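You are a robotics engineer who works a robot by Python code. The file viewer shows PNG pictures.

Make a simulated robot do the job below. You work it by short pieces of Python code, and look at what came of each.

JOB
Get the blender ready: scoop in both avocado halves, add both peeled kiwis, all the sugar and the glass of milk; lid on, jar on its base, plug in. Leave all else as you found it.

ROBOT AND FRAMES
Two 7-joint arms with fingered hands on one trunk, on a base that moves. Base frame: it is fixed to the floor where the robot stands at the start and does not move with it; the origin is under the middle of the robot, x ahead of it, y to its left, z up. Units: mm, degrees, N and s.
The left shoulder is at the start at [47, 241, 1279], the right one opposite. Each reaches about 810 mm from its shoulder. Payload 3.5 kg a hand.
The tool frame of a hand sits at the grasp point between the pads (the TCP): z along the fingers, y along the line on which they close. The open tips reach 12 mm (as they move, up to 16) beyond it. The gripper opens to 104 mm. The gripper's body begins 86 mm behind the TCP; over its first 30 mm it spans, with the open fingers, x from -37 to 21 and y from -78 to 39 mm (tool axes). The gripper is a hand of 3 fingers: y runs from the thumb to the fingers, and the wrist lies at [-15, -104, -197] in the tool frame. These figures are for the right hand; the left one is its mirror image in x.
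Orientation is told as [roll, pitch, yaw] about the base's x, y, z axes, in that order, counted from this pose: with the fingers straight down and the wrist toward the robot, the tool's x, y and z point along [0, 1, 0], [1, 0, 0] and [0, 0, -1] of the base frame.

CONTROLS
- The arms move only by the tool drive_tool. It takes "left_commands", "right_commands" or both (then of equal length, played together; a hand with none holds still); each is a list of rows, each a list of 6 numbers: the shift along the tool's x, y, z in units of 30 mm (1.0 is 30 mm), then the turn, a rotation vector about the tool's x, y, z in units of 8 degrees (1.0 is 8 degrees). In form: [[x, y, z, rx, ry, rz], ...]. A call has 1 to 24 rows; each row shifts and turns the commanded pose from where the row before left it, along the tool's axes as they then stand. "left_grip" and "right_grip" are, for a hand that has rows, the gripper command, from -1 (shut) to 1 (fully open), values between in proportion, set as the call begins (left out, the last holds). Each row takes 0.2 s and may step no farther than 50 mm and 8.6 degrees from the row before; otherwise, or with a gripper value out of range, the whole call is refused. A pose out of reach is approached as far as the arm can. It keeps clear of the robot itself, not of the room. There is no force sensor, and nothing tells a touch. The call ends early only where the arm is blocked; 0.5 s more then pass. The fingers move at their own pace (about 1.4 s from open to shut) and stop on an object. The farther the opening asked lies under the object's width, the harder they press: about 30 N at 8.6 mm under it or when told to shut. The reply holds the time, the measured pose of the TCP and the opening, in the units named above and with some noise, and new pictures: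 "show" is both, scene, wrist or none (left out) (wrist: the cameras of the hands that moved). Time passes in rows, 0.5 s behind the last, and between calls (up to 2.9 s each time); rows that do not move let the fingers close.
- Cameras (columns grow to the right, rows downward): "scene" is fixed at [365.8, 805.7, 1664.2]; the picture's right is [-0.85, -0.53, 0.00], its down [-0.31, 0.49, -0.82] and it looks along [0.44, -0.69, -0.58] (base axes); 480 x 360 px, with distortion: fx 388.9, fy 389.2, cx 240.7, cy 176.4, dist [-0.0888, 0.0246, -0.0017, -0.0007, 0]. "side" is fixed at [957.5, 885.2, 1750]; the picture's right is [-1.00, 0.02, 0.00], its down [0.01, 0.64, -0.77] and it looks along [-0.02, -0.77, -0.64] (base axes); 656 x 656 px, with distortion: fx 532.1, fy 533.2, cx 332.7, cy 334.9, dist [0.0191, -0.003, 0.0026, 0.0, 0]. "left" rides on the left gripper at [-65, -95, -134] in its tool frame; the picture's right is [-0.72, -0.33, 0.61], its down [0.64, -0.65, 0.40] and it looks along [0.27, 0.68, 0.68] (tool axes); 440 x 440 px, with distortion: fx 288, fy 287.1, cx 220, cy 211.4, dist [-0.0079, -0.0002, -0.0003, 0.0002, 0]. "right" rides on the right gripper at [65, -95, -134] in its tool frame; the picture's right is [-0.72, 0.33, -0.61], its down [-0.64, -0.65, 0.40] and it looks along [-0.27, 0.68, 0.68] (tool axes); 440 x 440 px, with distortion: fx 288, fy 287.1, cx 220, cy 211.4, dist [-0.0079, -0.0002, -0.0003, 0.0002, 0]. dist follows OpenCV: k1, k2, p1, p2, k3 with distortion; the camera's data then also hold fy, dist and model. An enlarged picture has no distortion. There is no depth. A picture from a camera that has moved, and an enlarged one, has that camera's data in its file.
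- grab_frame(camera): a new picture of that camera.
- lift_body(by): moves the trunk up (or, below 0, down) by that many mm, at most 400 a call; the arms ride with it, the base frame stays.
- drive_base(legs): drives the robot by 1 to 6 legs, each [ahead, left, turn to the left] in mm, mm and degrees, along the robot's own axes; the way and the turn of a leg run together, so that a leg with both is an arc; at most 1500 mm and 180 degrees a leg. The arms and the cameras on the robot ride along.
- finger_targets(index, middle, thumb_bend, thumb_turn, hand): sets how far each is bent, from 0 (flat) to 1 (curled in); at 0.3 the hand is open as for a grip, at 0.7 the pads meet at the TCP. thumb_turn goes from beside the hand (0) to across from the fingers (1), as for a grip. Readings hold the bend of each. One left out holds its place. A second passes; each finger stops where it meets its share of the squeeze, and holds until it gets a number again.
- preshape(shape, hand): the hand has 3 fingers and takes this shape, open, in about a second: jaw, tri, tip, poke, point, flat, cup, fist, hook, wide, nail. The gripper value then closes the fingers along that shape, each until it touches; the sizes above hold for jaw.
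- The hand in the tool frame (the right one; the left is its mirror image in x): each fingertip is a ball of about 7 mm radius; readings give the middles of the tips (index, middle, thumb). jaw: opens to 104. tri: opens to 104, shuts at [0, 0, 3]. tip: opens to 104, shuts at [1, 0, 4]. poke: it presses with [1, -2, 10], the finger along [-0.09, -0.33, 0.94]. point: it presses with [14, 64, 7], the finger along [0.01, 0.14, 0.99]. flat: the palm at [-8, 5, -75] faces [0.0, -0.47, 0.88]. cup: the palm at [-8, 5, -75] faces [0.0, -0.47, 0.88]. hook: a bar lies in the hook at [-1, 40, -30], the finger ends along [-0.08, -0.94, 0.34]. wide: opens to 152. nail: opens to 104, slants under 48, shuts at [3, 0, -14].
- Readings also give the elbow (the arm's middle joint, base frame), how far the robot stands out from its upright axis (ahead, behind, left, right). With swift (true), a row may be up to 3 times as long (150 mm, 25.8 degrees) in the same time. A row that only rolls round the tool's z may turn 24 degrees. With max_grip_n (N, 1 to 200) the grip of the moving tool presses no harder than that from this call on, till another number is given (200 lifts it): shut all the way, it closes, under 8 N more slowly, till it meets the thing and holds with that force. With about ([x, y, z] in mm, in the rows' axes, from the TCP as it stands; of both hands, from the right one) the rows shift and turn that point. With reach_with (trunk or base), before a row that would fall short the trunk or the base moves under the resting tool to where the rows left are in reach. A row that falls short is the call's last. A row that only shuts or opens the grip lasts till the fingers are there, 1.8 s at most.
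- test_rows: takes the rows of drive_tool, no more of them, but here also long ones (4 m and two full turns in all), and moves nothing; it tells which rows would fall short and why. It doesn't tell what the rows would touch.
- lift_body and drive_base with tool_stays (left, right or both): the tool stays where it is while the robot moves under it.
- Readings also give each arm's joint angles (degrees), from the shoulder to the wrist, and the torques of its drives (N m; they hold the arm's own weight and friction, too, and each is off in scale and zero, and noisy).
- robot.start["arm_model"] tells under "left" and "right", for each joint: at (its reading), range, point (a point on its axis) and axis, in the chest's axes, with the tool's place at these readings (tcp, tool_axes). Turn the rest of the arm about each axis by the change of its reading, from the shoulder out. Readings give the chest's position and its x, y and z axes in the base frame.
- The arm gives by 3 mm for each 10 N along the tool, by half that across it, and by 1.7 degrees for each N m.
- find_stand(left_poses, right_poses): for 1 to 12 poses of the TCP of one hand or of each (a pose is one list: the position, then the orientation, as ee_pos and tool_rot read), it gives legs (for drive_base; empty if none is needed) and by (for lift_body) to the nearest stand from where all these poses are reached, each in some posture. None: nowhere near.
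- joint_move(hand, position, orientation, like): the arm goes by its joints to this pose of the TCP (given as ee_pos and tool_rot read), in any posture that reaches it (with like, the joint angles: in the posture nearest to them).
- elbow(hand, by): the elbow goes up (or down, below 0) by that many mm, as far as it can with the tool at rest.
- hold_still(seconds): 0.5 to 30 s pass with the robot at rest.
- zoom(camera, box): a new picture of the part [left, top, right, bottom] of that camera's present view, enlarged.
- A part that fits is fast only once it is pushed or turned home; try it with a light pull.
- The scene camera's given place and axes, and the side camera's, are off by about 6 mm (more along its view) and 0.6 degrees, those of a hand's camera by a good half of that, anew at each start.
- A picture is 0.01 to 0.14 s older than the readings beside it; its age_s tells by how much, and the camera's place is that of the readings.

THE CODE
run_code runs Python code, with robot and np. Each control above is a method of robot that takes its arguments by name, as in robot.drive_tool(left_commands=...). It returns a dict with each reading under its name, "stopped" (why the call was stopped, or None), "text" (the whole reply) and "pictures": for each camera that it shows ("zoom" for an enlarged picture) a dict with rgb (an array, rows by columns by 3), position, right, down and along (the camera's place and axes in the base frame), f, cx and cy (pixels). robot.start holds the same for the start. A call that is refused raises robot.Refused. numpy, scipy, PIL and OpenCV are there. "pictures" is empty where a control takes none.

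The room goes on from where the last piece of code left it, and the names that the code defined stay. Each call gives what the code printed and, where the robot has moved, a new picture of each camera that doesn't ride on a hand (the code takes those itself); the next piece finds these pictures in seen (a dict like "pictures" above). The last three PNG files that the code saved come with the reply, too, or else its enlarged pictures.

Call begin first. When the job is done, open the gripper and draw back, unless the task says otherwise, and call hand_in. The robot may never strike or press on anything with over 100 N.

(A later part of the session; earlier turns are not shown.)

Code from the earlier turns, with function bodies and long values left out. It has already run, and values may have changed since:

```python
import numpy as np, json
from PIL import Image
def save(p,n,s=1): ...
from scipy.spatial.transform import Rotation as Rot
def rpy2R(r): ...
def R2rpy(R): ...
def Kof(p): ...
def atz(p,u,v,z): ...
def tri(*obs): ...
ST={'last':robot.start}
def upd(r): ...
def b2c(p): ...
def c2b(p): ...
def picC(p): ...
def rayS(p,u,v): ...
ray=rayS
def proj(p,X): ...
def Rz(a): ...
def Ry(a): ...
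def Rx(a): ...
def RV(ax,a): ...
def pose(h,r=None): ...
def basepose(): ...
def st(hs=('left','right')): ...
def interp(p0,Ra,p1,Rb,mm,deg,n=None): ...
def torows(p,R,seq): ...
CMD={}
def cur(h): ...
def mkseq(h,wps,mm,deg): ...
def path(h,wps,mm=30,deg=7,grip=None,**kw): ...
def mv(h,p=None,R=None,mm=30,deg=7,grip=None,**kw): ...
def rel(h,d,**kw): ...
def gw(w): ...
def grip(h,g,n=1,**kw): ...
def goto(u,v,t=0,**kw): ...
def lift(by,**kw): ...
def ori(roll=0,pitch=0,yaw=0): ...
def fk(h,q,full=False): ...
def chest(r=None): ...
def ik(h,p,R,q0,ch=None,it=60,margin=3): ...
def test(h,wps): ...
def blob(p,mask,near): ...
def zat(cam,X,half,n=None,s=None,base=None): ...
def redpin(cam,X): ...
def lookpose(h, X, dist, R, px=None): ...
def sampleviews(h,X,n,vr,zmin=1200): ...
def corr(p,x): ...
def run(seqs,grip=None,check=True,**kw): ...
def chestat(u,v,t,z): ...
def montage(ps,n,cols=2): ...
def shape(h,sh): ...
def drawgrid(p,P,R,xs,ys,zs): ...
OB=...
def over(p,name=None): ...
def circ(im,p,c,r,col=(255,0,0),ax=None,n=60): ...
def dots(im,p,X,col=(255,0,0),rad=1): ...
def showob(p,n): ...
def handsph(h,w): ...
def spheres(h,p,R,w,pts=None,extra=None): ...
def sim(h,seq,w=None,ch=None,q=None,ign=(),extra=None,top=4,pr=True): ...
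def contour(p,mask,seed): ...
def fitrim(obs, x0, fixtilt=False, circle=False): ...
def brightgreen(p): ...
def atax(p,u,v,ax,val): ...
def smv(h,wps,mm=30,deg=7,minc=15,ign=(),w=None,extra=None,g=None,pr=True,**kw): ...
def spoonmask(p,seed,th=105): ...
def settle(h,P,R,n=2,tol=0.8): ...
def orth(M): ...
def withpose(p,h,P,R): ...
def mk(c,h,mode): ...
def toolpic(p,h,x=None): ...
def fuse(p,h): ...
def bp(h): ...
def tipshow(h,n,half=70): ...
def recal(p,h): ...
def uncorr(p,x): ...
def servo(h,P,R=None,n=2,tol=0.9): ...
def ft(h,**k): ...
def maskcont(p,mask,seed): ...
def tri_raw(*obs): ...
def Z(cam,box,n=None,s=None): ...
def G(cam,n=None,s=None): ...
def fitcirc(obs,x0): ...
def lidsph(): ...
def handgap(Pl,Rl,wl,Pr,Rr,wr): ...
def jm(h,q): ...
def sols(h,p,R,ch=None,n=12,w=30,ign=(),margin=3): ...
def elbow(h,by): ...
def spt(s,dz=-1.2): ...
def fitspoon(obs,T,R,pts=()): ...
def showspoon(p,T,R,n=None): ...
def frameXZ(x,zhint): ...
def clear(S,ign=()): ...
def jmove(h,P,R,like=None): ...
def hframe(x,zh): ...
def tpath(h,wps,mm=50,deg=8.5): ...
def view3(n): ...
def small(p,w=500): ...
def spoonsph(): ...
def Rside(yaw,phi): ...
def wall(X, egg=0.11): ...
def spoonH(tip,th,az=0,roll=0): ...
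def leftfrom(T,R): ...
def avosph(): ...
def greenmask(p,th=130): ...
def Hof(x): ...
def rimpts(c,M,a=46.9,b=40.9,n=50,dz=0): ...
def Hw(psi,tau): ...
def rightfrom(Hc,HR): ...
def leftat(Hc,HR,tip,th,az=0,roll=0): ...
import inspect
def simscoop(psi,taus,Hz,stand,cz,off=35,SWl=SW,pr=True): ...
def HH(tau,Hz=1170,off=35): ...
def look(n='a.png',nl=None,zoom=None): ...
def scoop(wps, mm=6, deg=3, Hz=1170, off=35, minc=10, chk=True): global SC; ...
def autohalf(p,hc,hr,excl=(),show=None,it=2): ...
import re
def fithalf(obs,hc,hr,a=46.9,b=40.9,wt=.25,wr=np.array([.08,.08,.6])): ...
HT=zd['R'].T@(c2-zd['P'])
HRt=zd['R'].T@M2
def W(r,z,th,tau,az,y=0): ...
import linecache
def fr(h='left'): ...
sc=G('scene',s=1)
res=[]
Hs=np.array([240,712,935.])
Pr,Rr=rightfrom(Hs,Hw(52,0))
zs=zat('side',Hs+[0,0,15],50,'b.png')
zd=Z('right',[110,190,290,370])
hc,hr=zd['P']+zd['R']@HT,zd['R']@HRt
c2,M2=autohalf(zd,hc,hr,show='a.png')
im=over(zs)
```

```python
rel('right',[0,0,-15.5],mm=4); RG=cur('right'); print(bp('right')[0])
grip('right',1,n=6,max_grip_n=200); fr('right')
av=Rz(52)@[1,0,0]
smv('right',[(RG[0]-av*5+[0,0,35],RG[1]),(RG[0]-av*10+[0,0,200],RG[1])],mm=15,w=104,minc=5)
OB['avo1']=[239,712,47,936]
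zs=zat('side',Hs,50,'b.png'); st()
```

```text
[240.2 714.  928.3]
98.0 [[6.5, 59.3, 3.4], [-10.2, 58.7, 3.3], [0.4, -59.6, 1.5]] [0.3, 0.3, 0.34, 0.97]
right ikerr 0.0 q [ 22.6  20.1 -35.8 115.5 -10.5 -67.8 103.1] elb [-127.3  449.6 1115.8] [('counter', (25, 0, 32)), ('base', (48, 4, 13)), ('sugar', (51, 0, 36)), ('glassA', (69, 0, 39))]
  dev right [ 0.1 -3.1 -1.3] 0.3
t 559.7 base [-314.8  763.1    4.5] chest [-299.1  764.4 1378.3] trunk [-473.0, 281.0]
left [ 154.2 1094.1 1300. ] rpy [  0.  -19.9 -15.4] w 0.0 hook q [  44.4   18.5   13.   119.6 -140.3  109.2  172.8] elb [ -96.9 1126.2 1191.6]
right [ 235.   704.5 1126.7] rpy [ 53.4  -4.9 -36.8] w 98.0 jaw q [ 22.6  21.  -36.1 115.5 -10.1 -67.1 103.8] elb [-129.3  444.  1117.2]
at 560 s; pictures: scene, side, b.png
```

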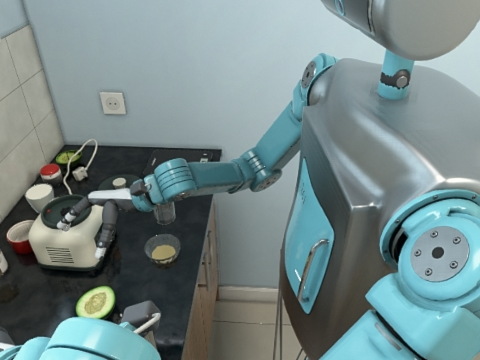

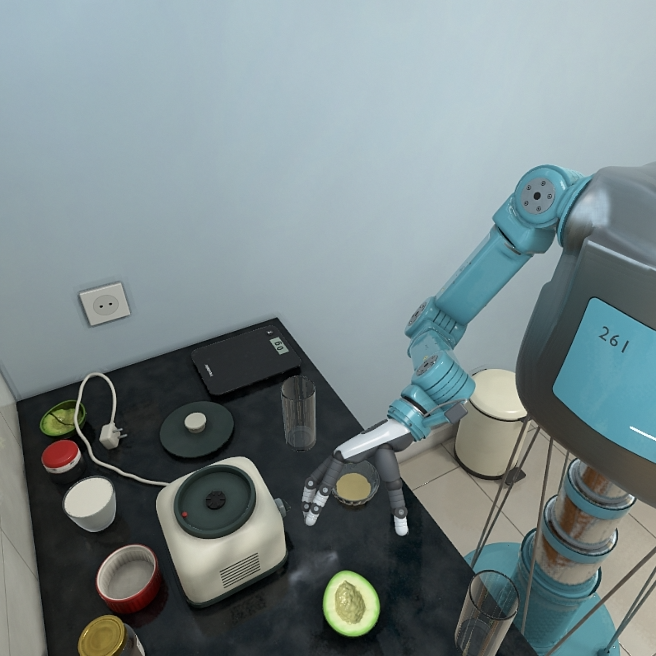

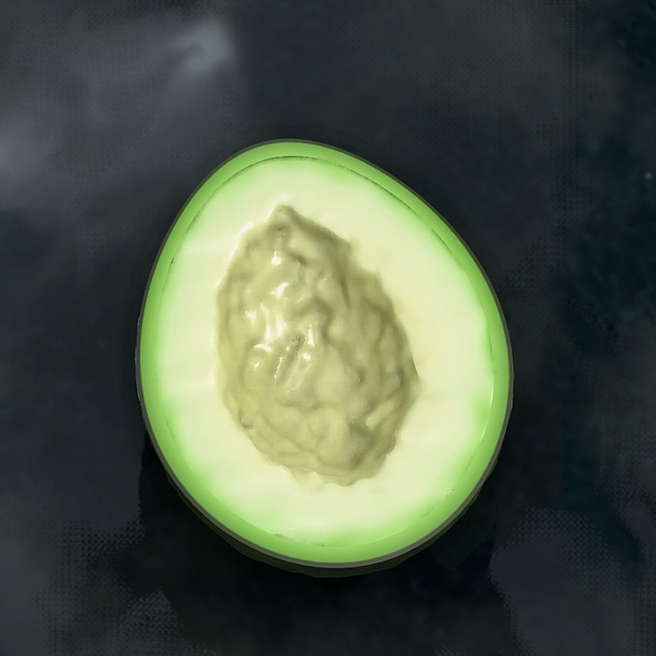

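```python
sd=G('side',s=1); C_=np.array([200,680,1250.]); X=sd['position']-C_; X/=np.linalg.norm(X); print(sd['position'],X)
Zt=np.array([.45,.8,0]); Zt=Zt-X*(Zt@X); Zt/=np.linalg.norm(Zt); R=np.array([X,np.cross(Zt,X),Zt]).T; P=C_-R@[0,15,-60]
print(handgap(*pose('left'),40,P,R,100))
smv('right',[(P,R)],w=104); shape('right','hook'); fr('right')
def hz(h,n=None,half=42):
    P,R=bp(h); p=zat('side',P+R@[0,10,-55],half); im=over(p)
    for y in range(-40,61,20):
        for z in range(-100,1,20): dots(im,p,P+R@[0,y,z],(255,0,0) if (y and z) else (0,0,255),2)
    for t in ST['last'][h+'_fingertips']: dots(im,p,P+R@t,(0,255,0),3)
    dots(im,p,P+R@[-8 if h=='right' else 8,5,-75],(255,255,0),3)
    if n: Image.fromarray(im).save(n)
    return im
hz('right','a.png'); grip('right',-1,n=9); fr('right'); hz('right','b.png');
```

```text
[ 463.2 1008.  1749.2] [0.4 0.5 0.8]
(318.4, (np.int64(9), np.int64(32)))
right ikerr 0.0 q [ 36.1  17.9 -30.1 123.   15.2 -90.5  97.1] elb [ -68.   463.6 1151. ] [('glassA', (116, 0, 32)), ('base', (146, 0, 19)), ('seat', (152, 0, 16)), ('glassB', (158, 3, 49))]
  dev right [-0.7 -3.  -0.3] 0.2
40.1 [[8.0, 35.4, -15.3], [-10.3, 40.4, -8.5], [48.7, 48.8, -43.5]] [0.56, 0.49, 0.76, 0.14]
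  dev right [-0.5 -3.1 -0.7] 0.2
0.3 [[7.1, -0.8, -65.5], [-10.1, -1.2, -67.4], [39.0, 52.7, -44.1]] [1.0, 1.0, 0.81, 0.13]
at 568 s; pictures: scene, side, a.png, b.png
```

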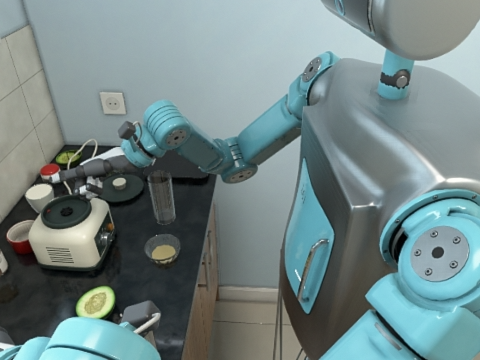

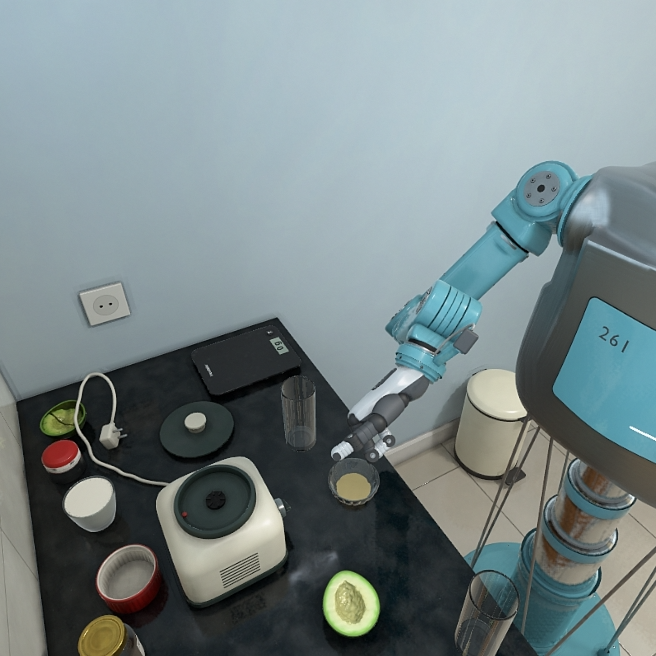

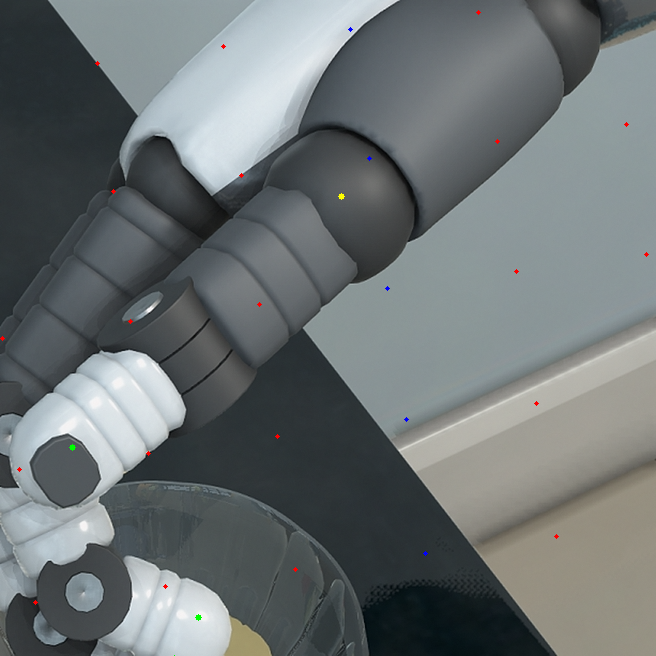

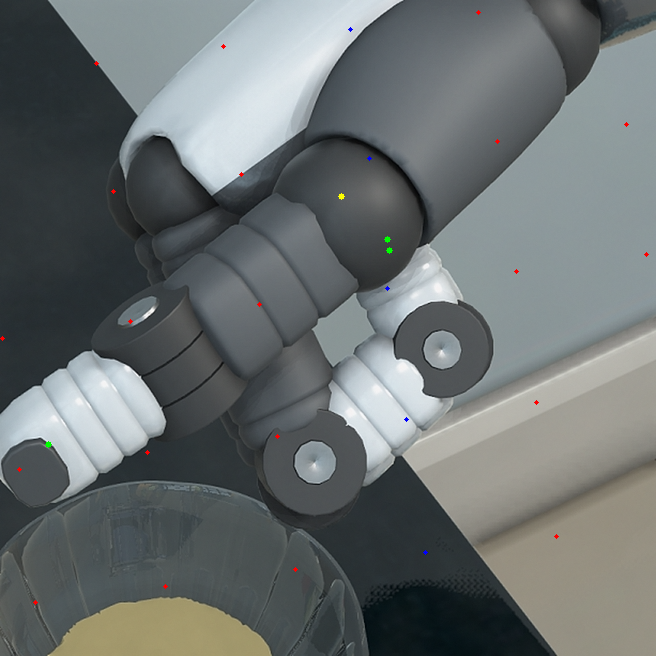

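```python
ft('right',thumb_bend=0.1,thumb_turn=1.0); upd(robot.hold_still(seconds=1)); fr('right'); hz('right','a.png');
```

```text
{'thumb_bend': 0.1, 'thumb_turn': 1.0} [[7.0, -1.7, -67.6], [-10.7, -3.3, -69.7], [85.1, -29.1, -29.3]] [1.0, 1.0, 0.33, 0.28]
82.2 [[7.0, -1.7, -67.6], [-10.7, -3.3, -69.7], [49.2, -70.0, -12.6]] [1.0, 1.0, 0.26, 0.66]
at 570 s; pictures: scene, side, a.png
```

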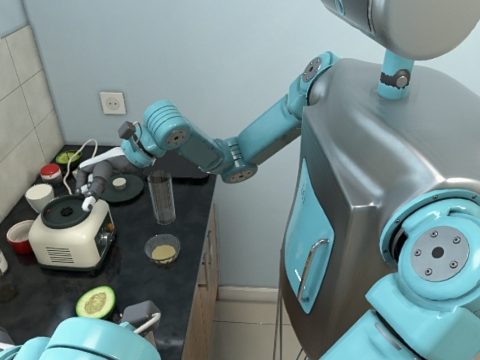

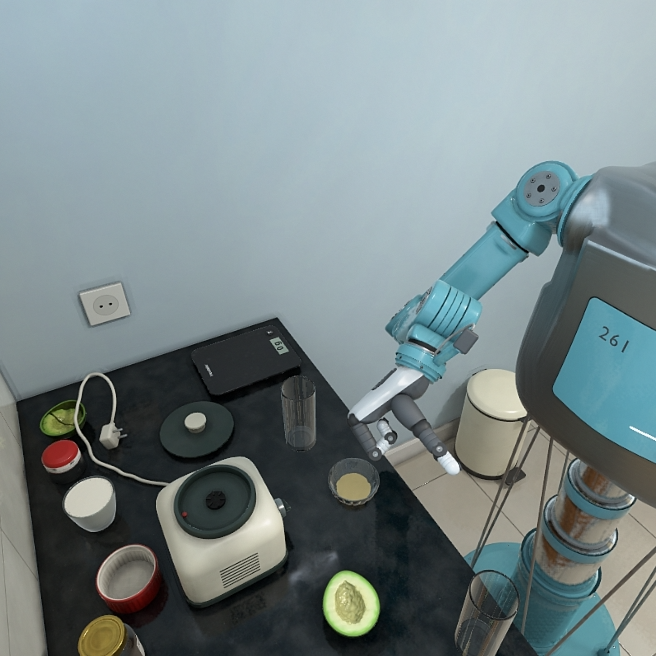

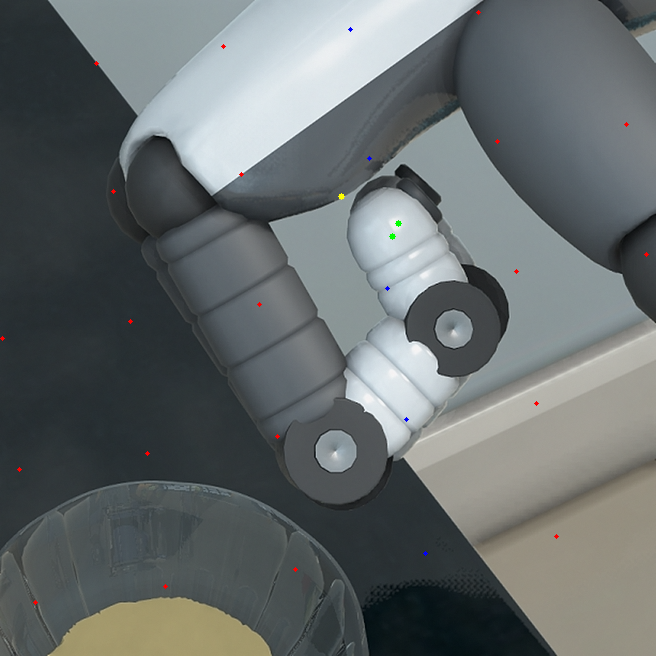

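```python
shape('right','hook'); upd(robot.hold_still(seconds=1)); fr('right')
TK=[]
for tt,tb in [(0.3,0.6),(0.3,0.7),(0.3,0.8),(0.45,0.7),(0.15,0.7),(0.15,0.85),(0.0,0.85)]:
    r=upd(robot.finger_targets(hand='right',thumb_bend=tb,thumb_turn=tt)); upd(robot.hold_still(seconds=0.7)); print(tt,tb,end=' '); fr('right'); TK.append((tt,tb,ST['last']['right_fingertips'][2]))
```

```text
40.0 [[7.8, 32.5, -17.1], [-10.1, 36.9, -9.8], [48.3, 48.1, -40.9]] [0.59, 0.52, 0.77, 0.14]
0.3 0.6 71.6 [[7.8, 32.5, -17.1], [-10.1, 36.9, -9.8], [80.5, -11.1, -31.7]] [0.59, 0.52, 0.4, 0.15]
0.3 0.7 64.1 [[7.8, 32.5, -17.1], [-10.1, 36.9, -9.8], [76.5, -2.6, -26.7]] [0.59, 0.52, 0.76, 0.19]
0.3 0.8 47.3 [[7.8, 32.5, -17.1], [-10.1, 36.9, -9.8], [66.3, 16.9, -32.7]] [0.59, 0.52, 0.87, 0.09]
0.45 0.7 63.3 [[7.8, 32.5, -17.1], [-10.1, 36.9, -9.8], [76.7, -2.3, -26.2]] [0.59, 0.52, 0.76, 0.17]
0.15 0.7 71.6 [[7.8, 32.5, -17.1], [-10.1, 36.9, -9.8], [86.2, 8.3, -44.5]] [0.59, 0.52, 0.74, 0.14]
0.15 0.85 46.7 [[7.8, 32.5, -17.1], [-10.1, 36.9, -9.8], [64.0, 28.6, -42.8]] [0.59, 0.52, 0.84, 0.15]
0.0 0.85 54.6 [[7.8, 32.5, -17.1], [-10.1, 36.9, -9.8], [67.0, 33.6, -53.3]] [0.59, 0.52, 0.85, 0.07]
at 585 s; pictures: scene, side
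```

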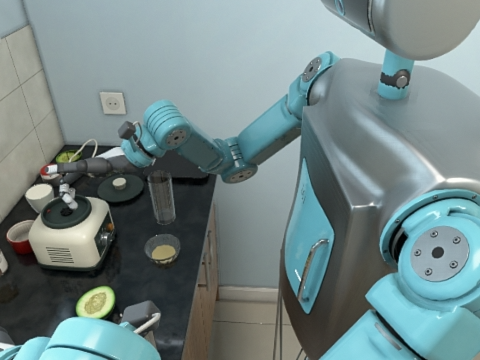

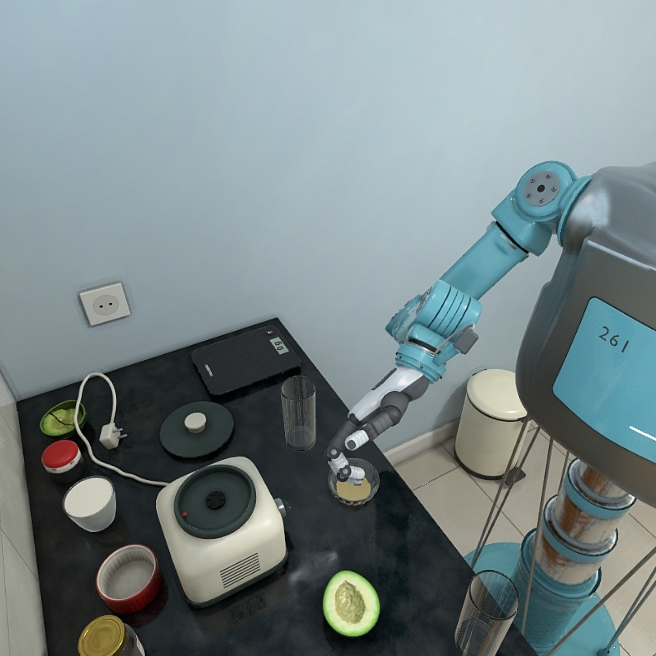

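```python
ims=[]
for tt,tb in [(0.15,1.0),(0.3,0.85),(0.3,1.0),(0.45,0.8),(0.45,1.0)]:
    r=upd(robot.finger_targets(hand='right',thumb_bend=tb,thumb_turn=tt)); upd(robot.hold_still(seconds=1.5)); print(tt,tb,end=' '); fr('right')
    if tb==1: ims.append(hz('right',half=52))
Image.fromarray(np.hstack(ims)).save('a.png')
```

```text
0.15 1.0 29.5 [[7.8, 32.5, -17.1], [-10.1, 36.9, -9.8], [37.9, 41.0, -49.0]] [0.59, 0.52, 1.0, 0.14]
0.3 0.85 38.4 [[7.8, 32.5, -17.1], [-10.1, 36.9, -9.8], [58.6, 24.5, -32.6]] [0.59, 0.52, 0.85, 0.2]
0.3 1.0 24.0 [[7.8, 32.5, -17.1], [-10.1, 36.9, -9.8], [34.5, 39.0, -44.5]] [0.59, 0.52, 1.0, 0.2]
0.45 0.8 48.2 [[7.8, 32.5, -17.1], [-10.1, 36.9, -9.8], [66.6, 17.2, -34.3]] [0.59, 0.52, 0.84, 0.11]
0.45 1.0 24.2 [[7.8, 32.5, -17.1], [-10.1, 36.9, -9.8], [36.1, 38.4, -44.0]] [0.59, 0.52, 0.99, 0.2]
at 597 s; pictures: scene, side, a.png
```

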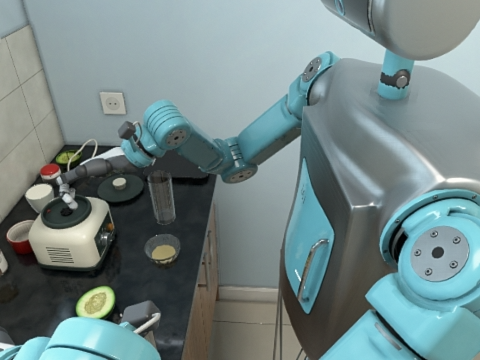

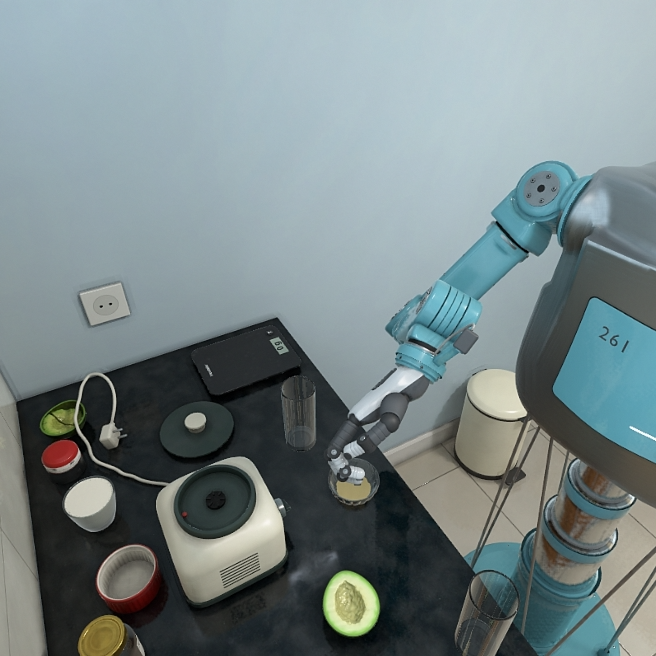

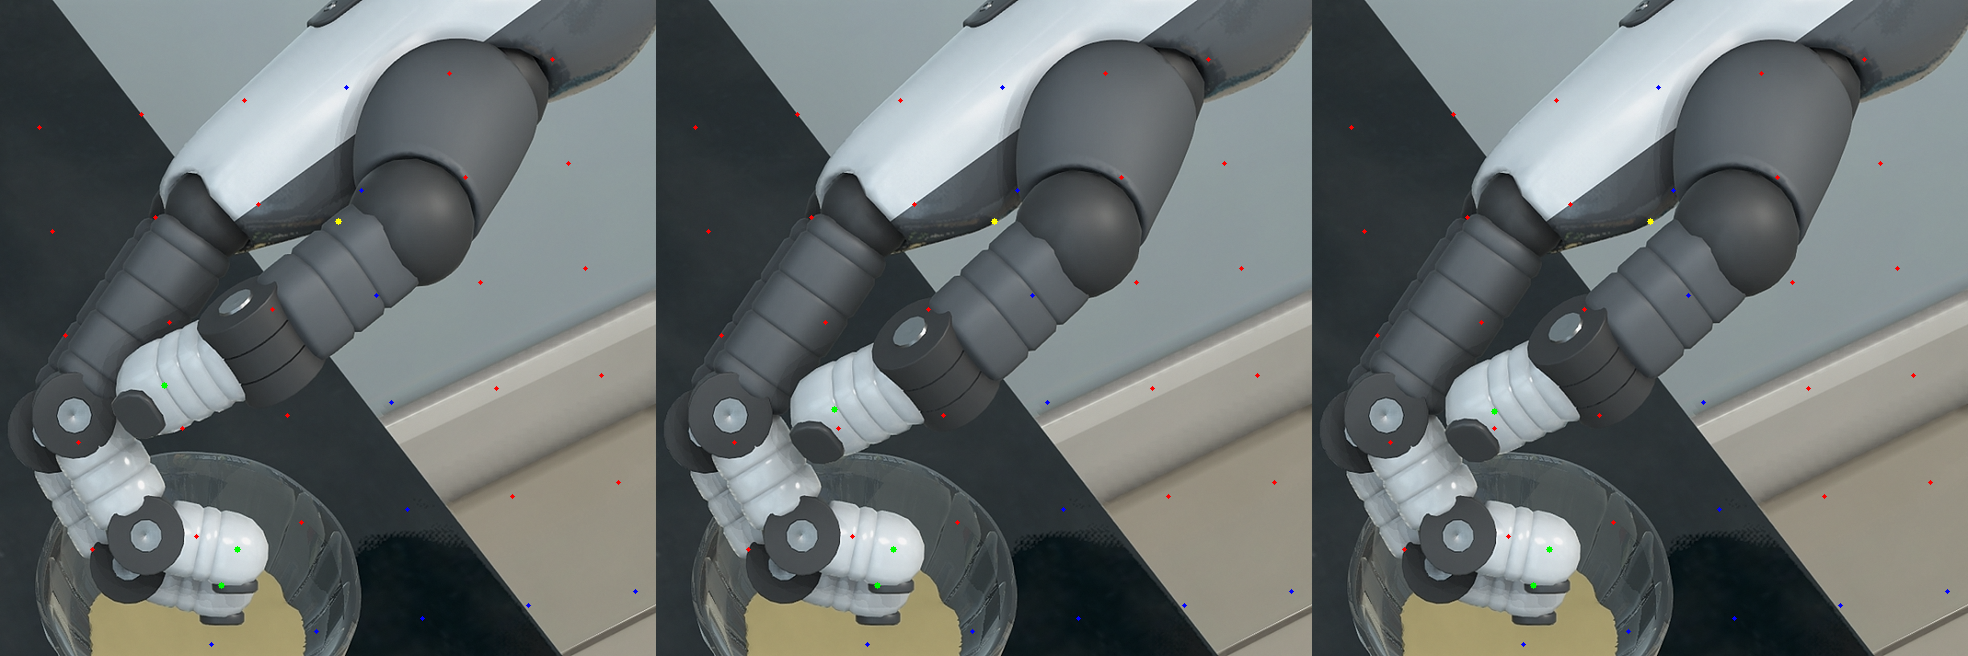

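```python
ims=[]
for tt in(0.4,0.55):
    upd(robot.finger_targets(hand='right',thumb_bend=0.3,thumb_turn=tt)); upd(robot.hold_still(seconds=2.5)); print(tt,end=' '); fr('right')
    for tb in(0.7,0.85,1.0):
        r=upd(robot.finger_targets(hand='right',thumb_bend=tb)); upd(robot.hold_still(seconds=1.2)); print('  ',tb,end=' '); fr('right')
    ims.append(hz('right',half=52))
Image.fromarray(np.hstack(ims)).save('a.png'); print(r['text'][:600])
```

```text
0.4 98.6 [[7.8, 32.5, -17.1], [-10.1, 36.9, -9.8], [83.2, -51.9, -31.4]] [0.59, 0.52, 0.33, 0.4]
   0.7 58.6 [[7.8, 32.5, -17.1], [-10.1, 36.9, -9.8], [70.7, -6.5, -18.7]] [0.59, 0.52, 0.34, 0.26]
   0.85 39.8 [[7.8, 32.5, -17.1], [-10.1, 36.9, -9.8], [60.2, 23.5, -33.5]] [0.59, 0.52, 0.96, 0.13]
   1.0 24.3 [[7.8, 32.5, -17.1], [-10.1, 36.9, -9.8], [34.8, 39.8, -44.4]] [0.59, 0.52, 1.0, 0.19]
0.55 91.9 [[7.8, 32.5, -17.1], [-10.1, 36.9, -9.8], [64.9, -57.0, -17.2]] [0.59, 0.52, 0.33, 0.54]
   0.7 47.6 [[7.8, 32.5, -17.1], [-10.1, 36.9, -9.8], [53.9, -7.9, -9.3]] [0.59, 0.52, 0.72, 0.6]
   0.85 37.7 [[7.8, 32.5, -17.1], [-10.1, 36.9, -9.8], [57.4, 15.7, -23.3]] [0.59, 0.52, 0.93, 0.24]
   1.0 23.9 [[7.8, 32.5, -17.1], [-10.1, 36.9, -9.8], [34.3, 39.6, -44.2]] [0.59, 0.52, 1.0, 0.19]
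clock: 617.4
left_ee_pos: [648.4, 797.1, 1300.0]
left_tool_rot: [0.0, -19.9, 15.9]
left_gripper_width: 0.0
left_shape: hook
left_bend: [1.0, 1.0, 0.82, 0.13]
left_fingertips: [[-7.7, -0.9, -64.3], [10.2, -1.7, -68.0], [-38.6, 52.1, -43.3]]
left_joint angles: [44.4, 18.5, 13.1, 119.7, -140.3, 109.2, 172.8]
left_joint torques: [11.13, 3.18, 0.77, 2.32, 0.14, -0.84, 0.01]
left_elbow: [417.1, 694.1, 1188.2]
right_ee_pos: [882.2, 509.7, 1213.6]
right_tool_rot: [50.5, 7.5, 2.0]
right_gripper_width: 25.1
right_shape: fingers
right_bend: [0.59, 0.52, 1.0, 0.17]
right_fingertips: [[7.8, 32.5, -17.1], [
at 619 s; pictures: scene, side, a.png
```

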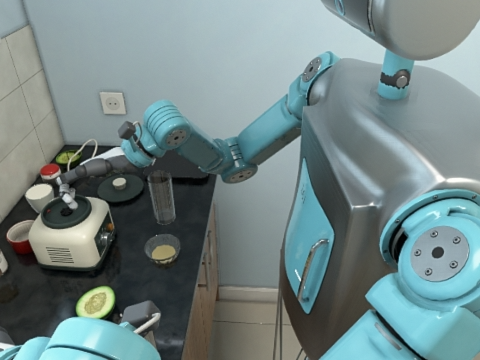

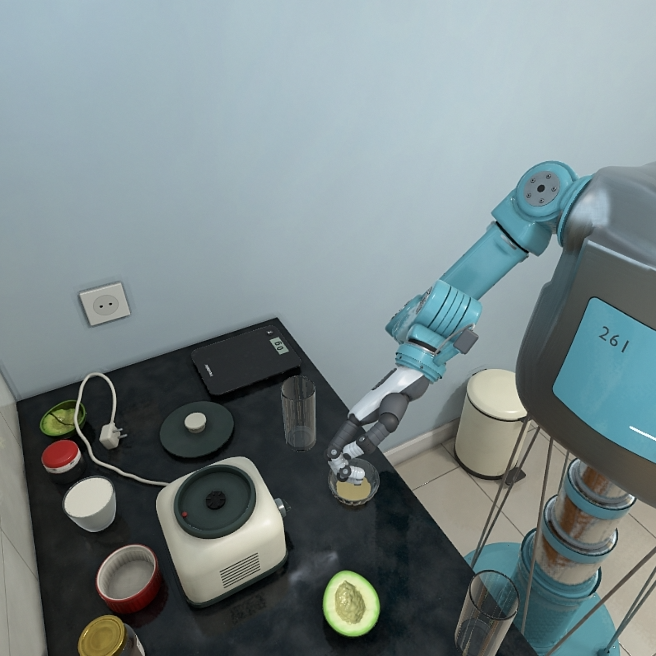

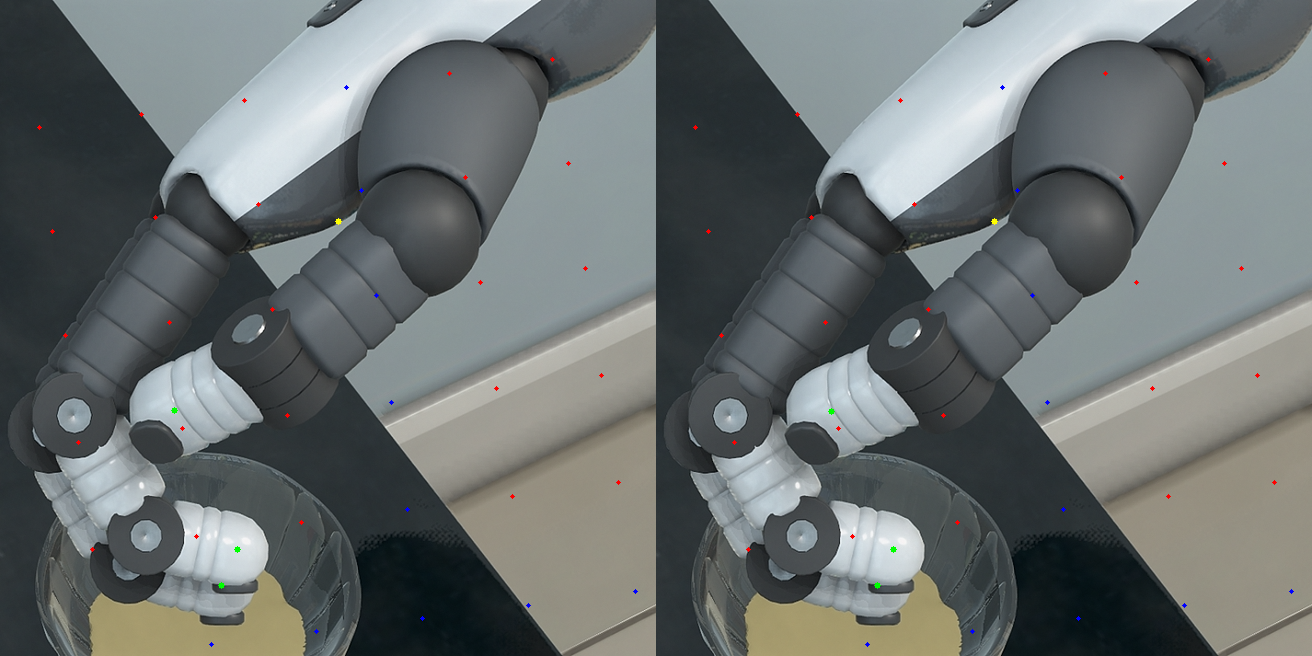

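```python
ims=[]
upd(robot.finger_targets(hand='right',thumb_bend=0.3,thumb_turn=1)); upd(robot.hold_still(seconds=2.5)); fr('right')
for tb in(0.7,0.8,0.9,1.0):
    r=upd(robot.finger_targets(hand='right',thumb_bend=tb)); upd(robot.hold_still(seconds=1.2)); print('  ',tb,end=' '); fr('right')
ims.append(hz('right',half=52))
shape('right','fist'); upd(robot.hold_still(seconds=1.5)); fr('right'); ims.append(hz('right',half=52))
grip('right',-1,n=10); fr('right'); ims.append(hz('right',half=52))
Image.fromarray(np.hstack(ims)).save('a.png')
```

```text
79.6 [[7.8, 32.5, -17.1], [-10.1, 36.9, -9.8], [-0.2, -58.6, 1.8]] [0.59, 0.52, 0.35, 0.98]
   0.7 31.4 [[7.8, 32.5, -17.1], [-10.1, 36.9, -9.8], [0.3, -7.7, 2.6]] [0.59, 0.52, 0.7, 1.0]
   0.8 10.6 [[7.8, 32.5, -17.1], [-10.1, 36.9, -9.8], [3.7, 11.0, -4.8]] [0.59, 0.52, 0.81, 1.0]
   0.9 6.3 [[7.6, 33.8, -16.5], [-10.1, 36.9, -9.8], [25.1, 19.5, -14.8]] [0.59, 0.52, 1.0, 0.57]
   1.0 24.3 [[7.6, 33.8, -16.5], [-10.1, 36.9, -9.8], [35.2, 39.2, -45.2]] [0.59, 0.52, 1.0, 0.19]
0.0 [[5.7, -5.1, -56.7], [-9.3, -7.1, -57.3], [20.5, 17.3, -18.7]] [1.0, 1.0, 0.86, 0.84]
  dev right [-0.5 -3.1 -0.7] 0.3
0.0 [[5.7, -5.1, -56.7], [-9.3, -7.1, -57.3], [20.5, 17.3, -18.7]] [1.0, 1.0, 0.86, 0.84]
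at 637 s; pictures: scene, side, a.png
```

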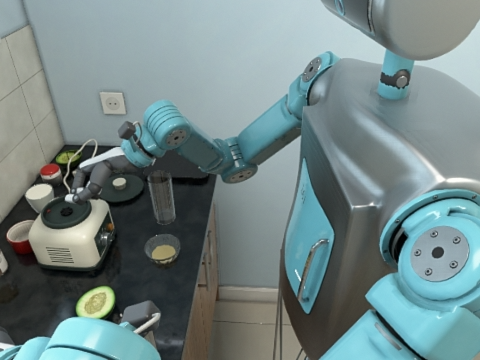

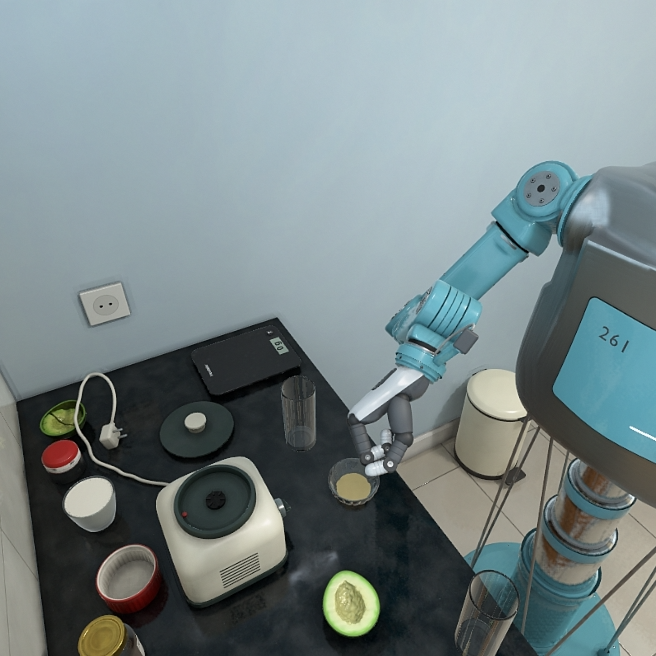

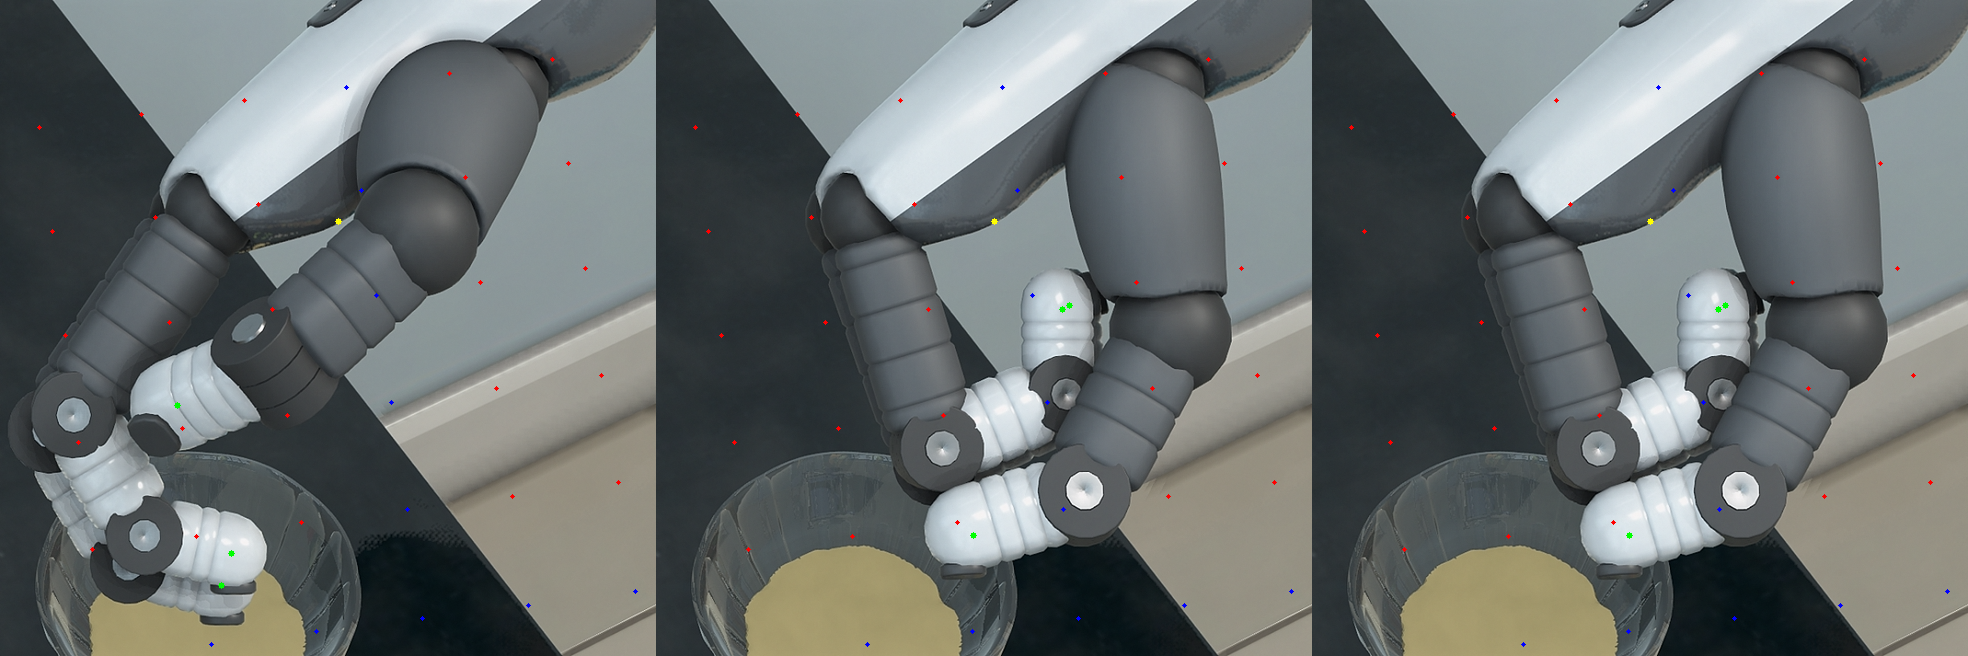

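```python
shape('right','hook'); upd(robot.hold_still(seconds=2)); fr('right')
P0,R0=cur('right'); C_=P0+R0@[0,15,-60]
def hv(h,n,half=52,c=(15,5,-62)):
    P,R=bp(h); p=zat('side',P+R@c,half,n); p['PP'],p['RR']=P,R; return p
HV0=hv('right','a.png')
for nm,Rv in(('b.png',R0@Rz(65)),):
    smv('right',[(C_-Rv@[0,15,-60],Rv)],w=60); HV1=hv('right',nm)
print(HV1['RR'].T@HV1['along'],HV0['RR'].T@HV0['along'])
Rv=R0@Rz(40)@Ry(50)
try:
    smv('right',[(C_-Rv@[0,15,-60],Rv)],w=60); HV2=hv('right','c.png'); print(HV2['RR'].T@HV2['along'])
except Exception as e: print(e)
st()
```

```text
40.2 [[8.2, 33.6, -16.4], [-10.1, 37.1, -9.6], [48.7, 47.8, -42.4]] [0.59, 0.52, 0.76, 0.13]
right ikerr 0.0 q [  64.6   18.3  -42.1   96.9   54.3 -112.   160.6] elb [  16.6  473.  1263.1] [('glassB', (153, 5, 49)), ('glassA', (176, 0, 32)), ('sugar', (202, 3, 49)), ('counter', (210, 0, 49))]
  dev right [ 0.2 -3.7  0.2] 60.1
[-0.   1.  -0.2] [-0.8  0.3 -0.6]
right ikerr 0.1 q [ 39.3  15.1 -45.8 119.2 -15.1 -91.3 169. ] elb [ -58.7  484.6 1156.3] [('glassB', (149, 5, 49)), ('glassA', (185, 0, 19)), ('sugar', (206, 7, 49)), ('counter', (212, 7, 49))]
  dev right [ 0.4 -4.3 -1.4] 60.0
[ 0.2  0.7 -0.7]
t 644.9 base [-314.8  763.1    4.5] chest [-299.8  764.5 1379.4] trunk [-473.0, 281.0]
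left [ 154.4 1094.3 1299.9] rpy [  0.  -19.9 -15.4] w 0.0 hook q [  44.3   18.5   13.1  119.7 -140.3  109.1  172.8] elb [ -95.4 1130.1 1186.7]
right [ 245.8  717.1 1256.2] rpy [ 88.2  36.5 -60. ] w 40.2 hook q [ 39.3  15.8 -45.8 119.6 -14.6 -91.3 169.2] elb [ -55.8  482.8 1154.6]
at 645 s; pictures: scene, side, a.png, b.png, c.png
```

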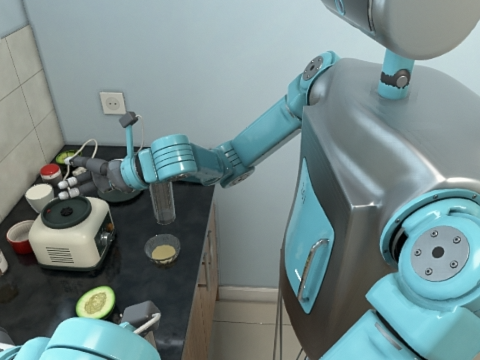

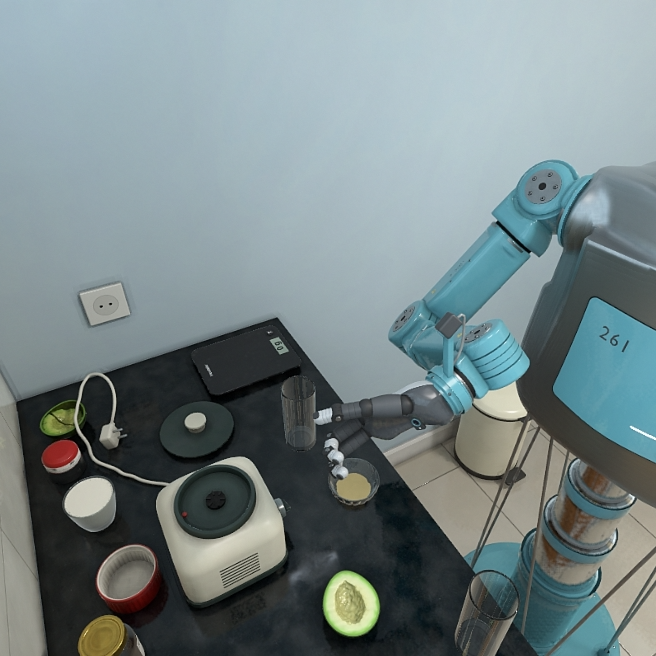

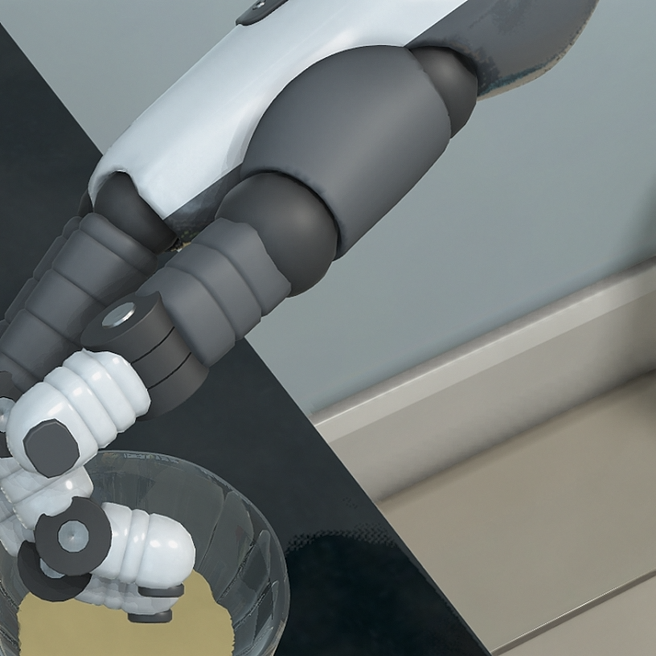

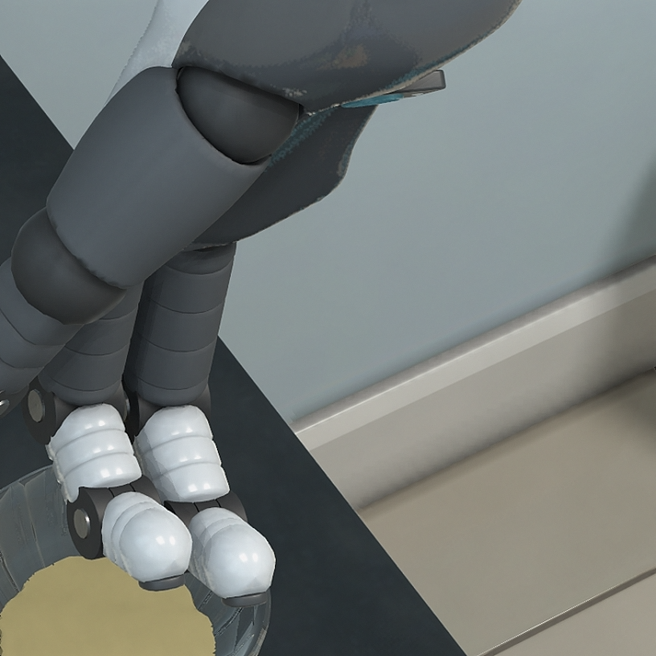

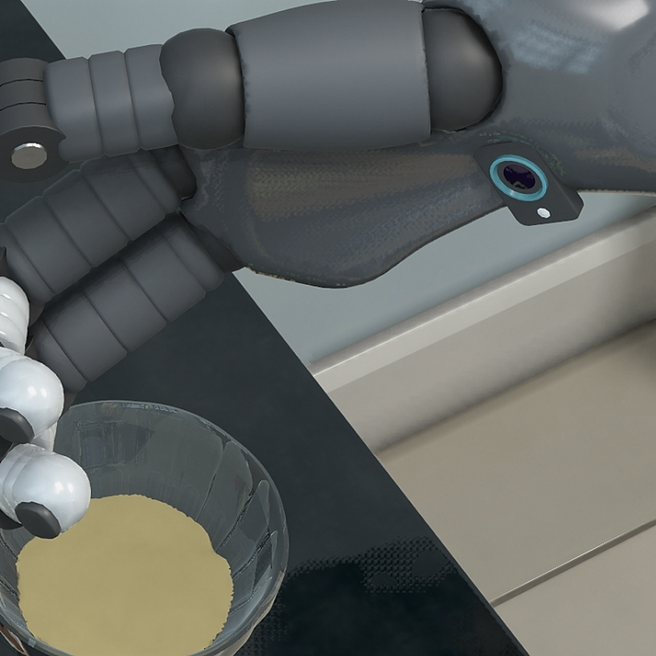

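```python
import types,dis
used={}
for n,f in list(globals().items()):
    if isinstance(f,types.FunctionType):
        def names(c):
            s={i.argval for i in dis.get_instructions(c) if i.opname=='LOAD_GLOBAL'}
            for k in c.co_consts:
                if isinstance(k,types.CodeType): s|=names(k)
            return s
        for g_ in names(f.__code__):
            if g_ in globals() and not isinstance(globals()[g_],(types.FunctionType,types.ModuleType,type)): used.setdefault(g_,[]).append(n)
for k,v in used.items(): print(k,v[:6])
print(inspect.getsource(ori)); 
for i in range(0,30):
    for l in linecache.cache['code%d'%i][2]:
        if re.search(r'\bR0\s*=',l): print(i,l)
```

```text
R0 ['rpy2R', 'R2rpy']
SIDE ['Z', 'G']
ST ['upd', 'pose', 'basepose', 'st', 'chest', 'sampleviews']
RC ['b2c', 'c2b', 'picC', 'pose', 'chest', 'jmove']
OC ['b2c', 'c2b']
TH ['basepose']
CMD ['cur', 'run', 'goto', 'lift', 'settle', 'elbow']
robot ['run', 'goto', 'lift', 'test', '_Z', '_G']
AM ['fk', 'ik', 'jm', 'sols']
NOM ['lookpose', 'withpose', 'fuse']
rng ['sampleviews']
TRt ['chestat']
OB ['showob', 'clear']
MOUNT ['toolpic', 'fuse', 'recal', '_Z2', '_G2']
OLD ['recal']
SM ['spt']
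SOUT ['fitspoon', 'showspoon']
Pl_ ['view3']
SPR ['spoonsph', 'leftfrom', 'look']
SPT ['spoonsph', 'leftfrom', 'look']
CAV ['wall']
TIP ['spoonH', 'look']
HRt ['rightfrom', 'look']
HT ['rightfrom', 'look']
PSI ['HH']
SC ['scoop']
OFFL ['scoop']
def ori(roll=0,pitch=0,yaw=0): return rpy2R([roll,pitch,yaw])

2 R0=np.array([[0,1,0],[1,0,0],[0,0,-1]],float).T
at 645 s; pictures: none, as the robot has not moved
```

```python
Rh0=R0.copy(); R0=np.array([[0,1,0],[1,0,0],[0,0,-1]],float).T; CMD.clear()
Pn,Rn=bp('right'); print(Pn,Rn, Rv, C_-Rv@[0,15,-60])
poses=[(C_-r_@[0,15,-60]+[0,3,0.5],r_) for r_ in(Rh0,Rh0@Rz(65),Rv)]
def trit(*o):
    A=np.zeros((3,3));b=np.zeros(3);rs=[]
    for i,u,v in o:
        p=[HV0,HV1,HV2][i]; P,R=poses[i]; oo,w=ray(p,u,v); oo=R.T@(oo-P); w=R.T@w; M=np.eye(3)-np.outer(w,w); A+=M; b+=M@oo; rs.append((M,oo))
    X=np.linalg.solve(A,b); return X,[round(float(np.linalg.norm(M@(X-oo))),1) for M,oo in rs]
print('index tip',trit((0,160,555),(1,152,545),(2,22,392)))
print('thumb MCP',trit((0,276,235),(1,72,266),(2,215,88)))
print('thumb CMC',trit((0,415,95),(1,237,105),(2,440,68)))
print('thumb IP',trit((0,148,358),(2,27,115)))
print('scale px/mm',HV0['f']*HV0.get('s',1)/np.linalg.norm(C_-HV0['position']))
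for i,p in enumerate((HV0,HV1,HV2)):
    P,R=poses[i]; im=over(p)
    for x in range(-30,41,10): dots(im,p,P+R@[x,5,-75],(255,255,0) if x else (255,0,0),2); dots(im,p,P+R@[x,-3,-79],(0,255,255),2)
    for t in ST['last']['right_fingertips']: dots(im,p,P+R@t,(0,255,0),3)
    Image.fromarray(im).save('abc'[i]+'.png')
```

```text
[ 245.   717.7 1256.4] [[ 0.3  0.4  0.9]
 [-0.5 -0.7  0.5]
 [ 0.8 -0.6 -0. ]] [[ 0.3  0.4  0.9]
 [-0.5 -0.7  0.5]
 [ 0.8 -0.6 -0. ]] [ 245.4  721.4 1257.6]
index tip (array([ 11.8,  37.1, -20. ]), [1.1, 1.3, 1.8])
thumb MCP (array([ 32.4,   7. , -74.4]), [0.2, 0.4, 0.2])
thumb CMC (array([  9.7, -22.7, -97.9]), [0.9, 1.4, 1.2])
thumb IP (array([ 47.7,  32.6, -55.5]), [0.4, 0.4])
scale px/mm 5.150393918679005
at 645 s; pictures: a.png, b.png, c.png
```

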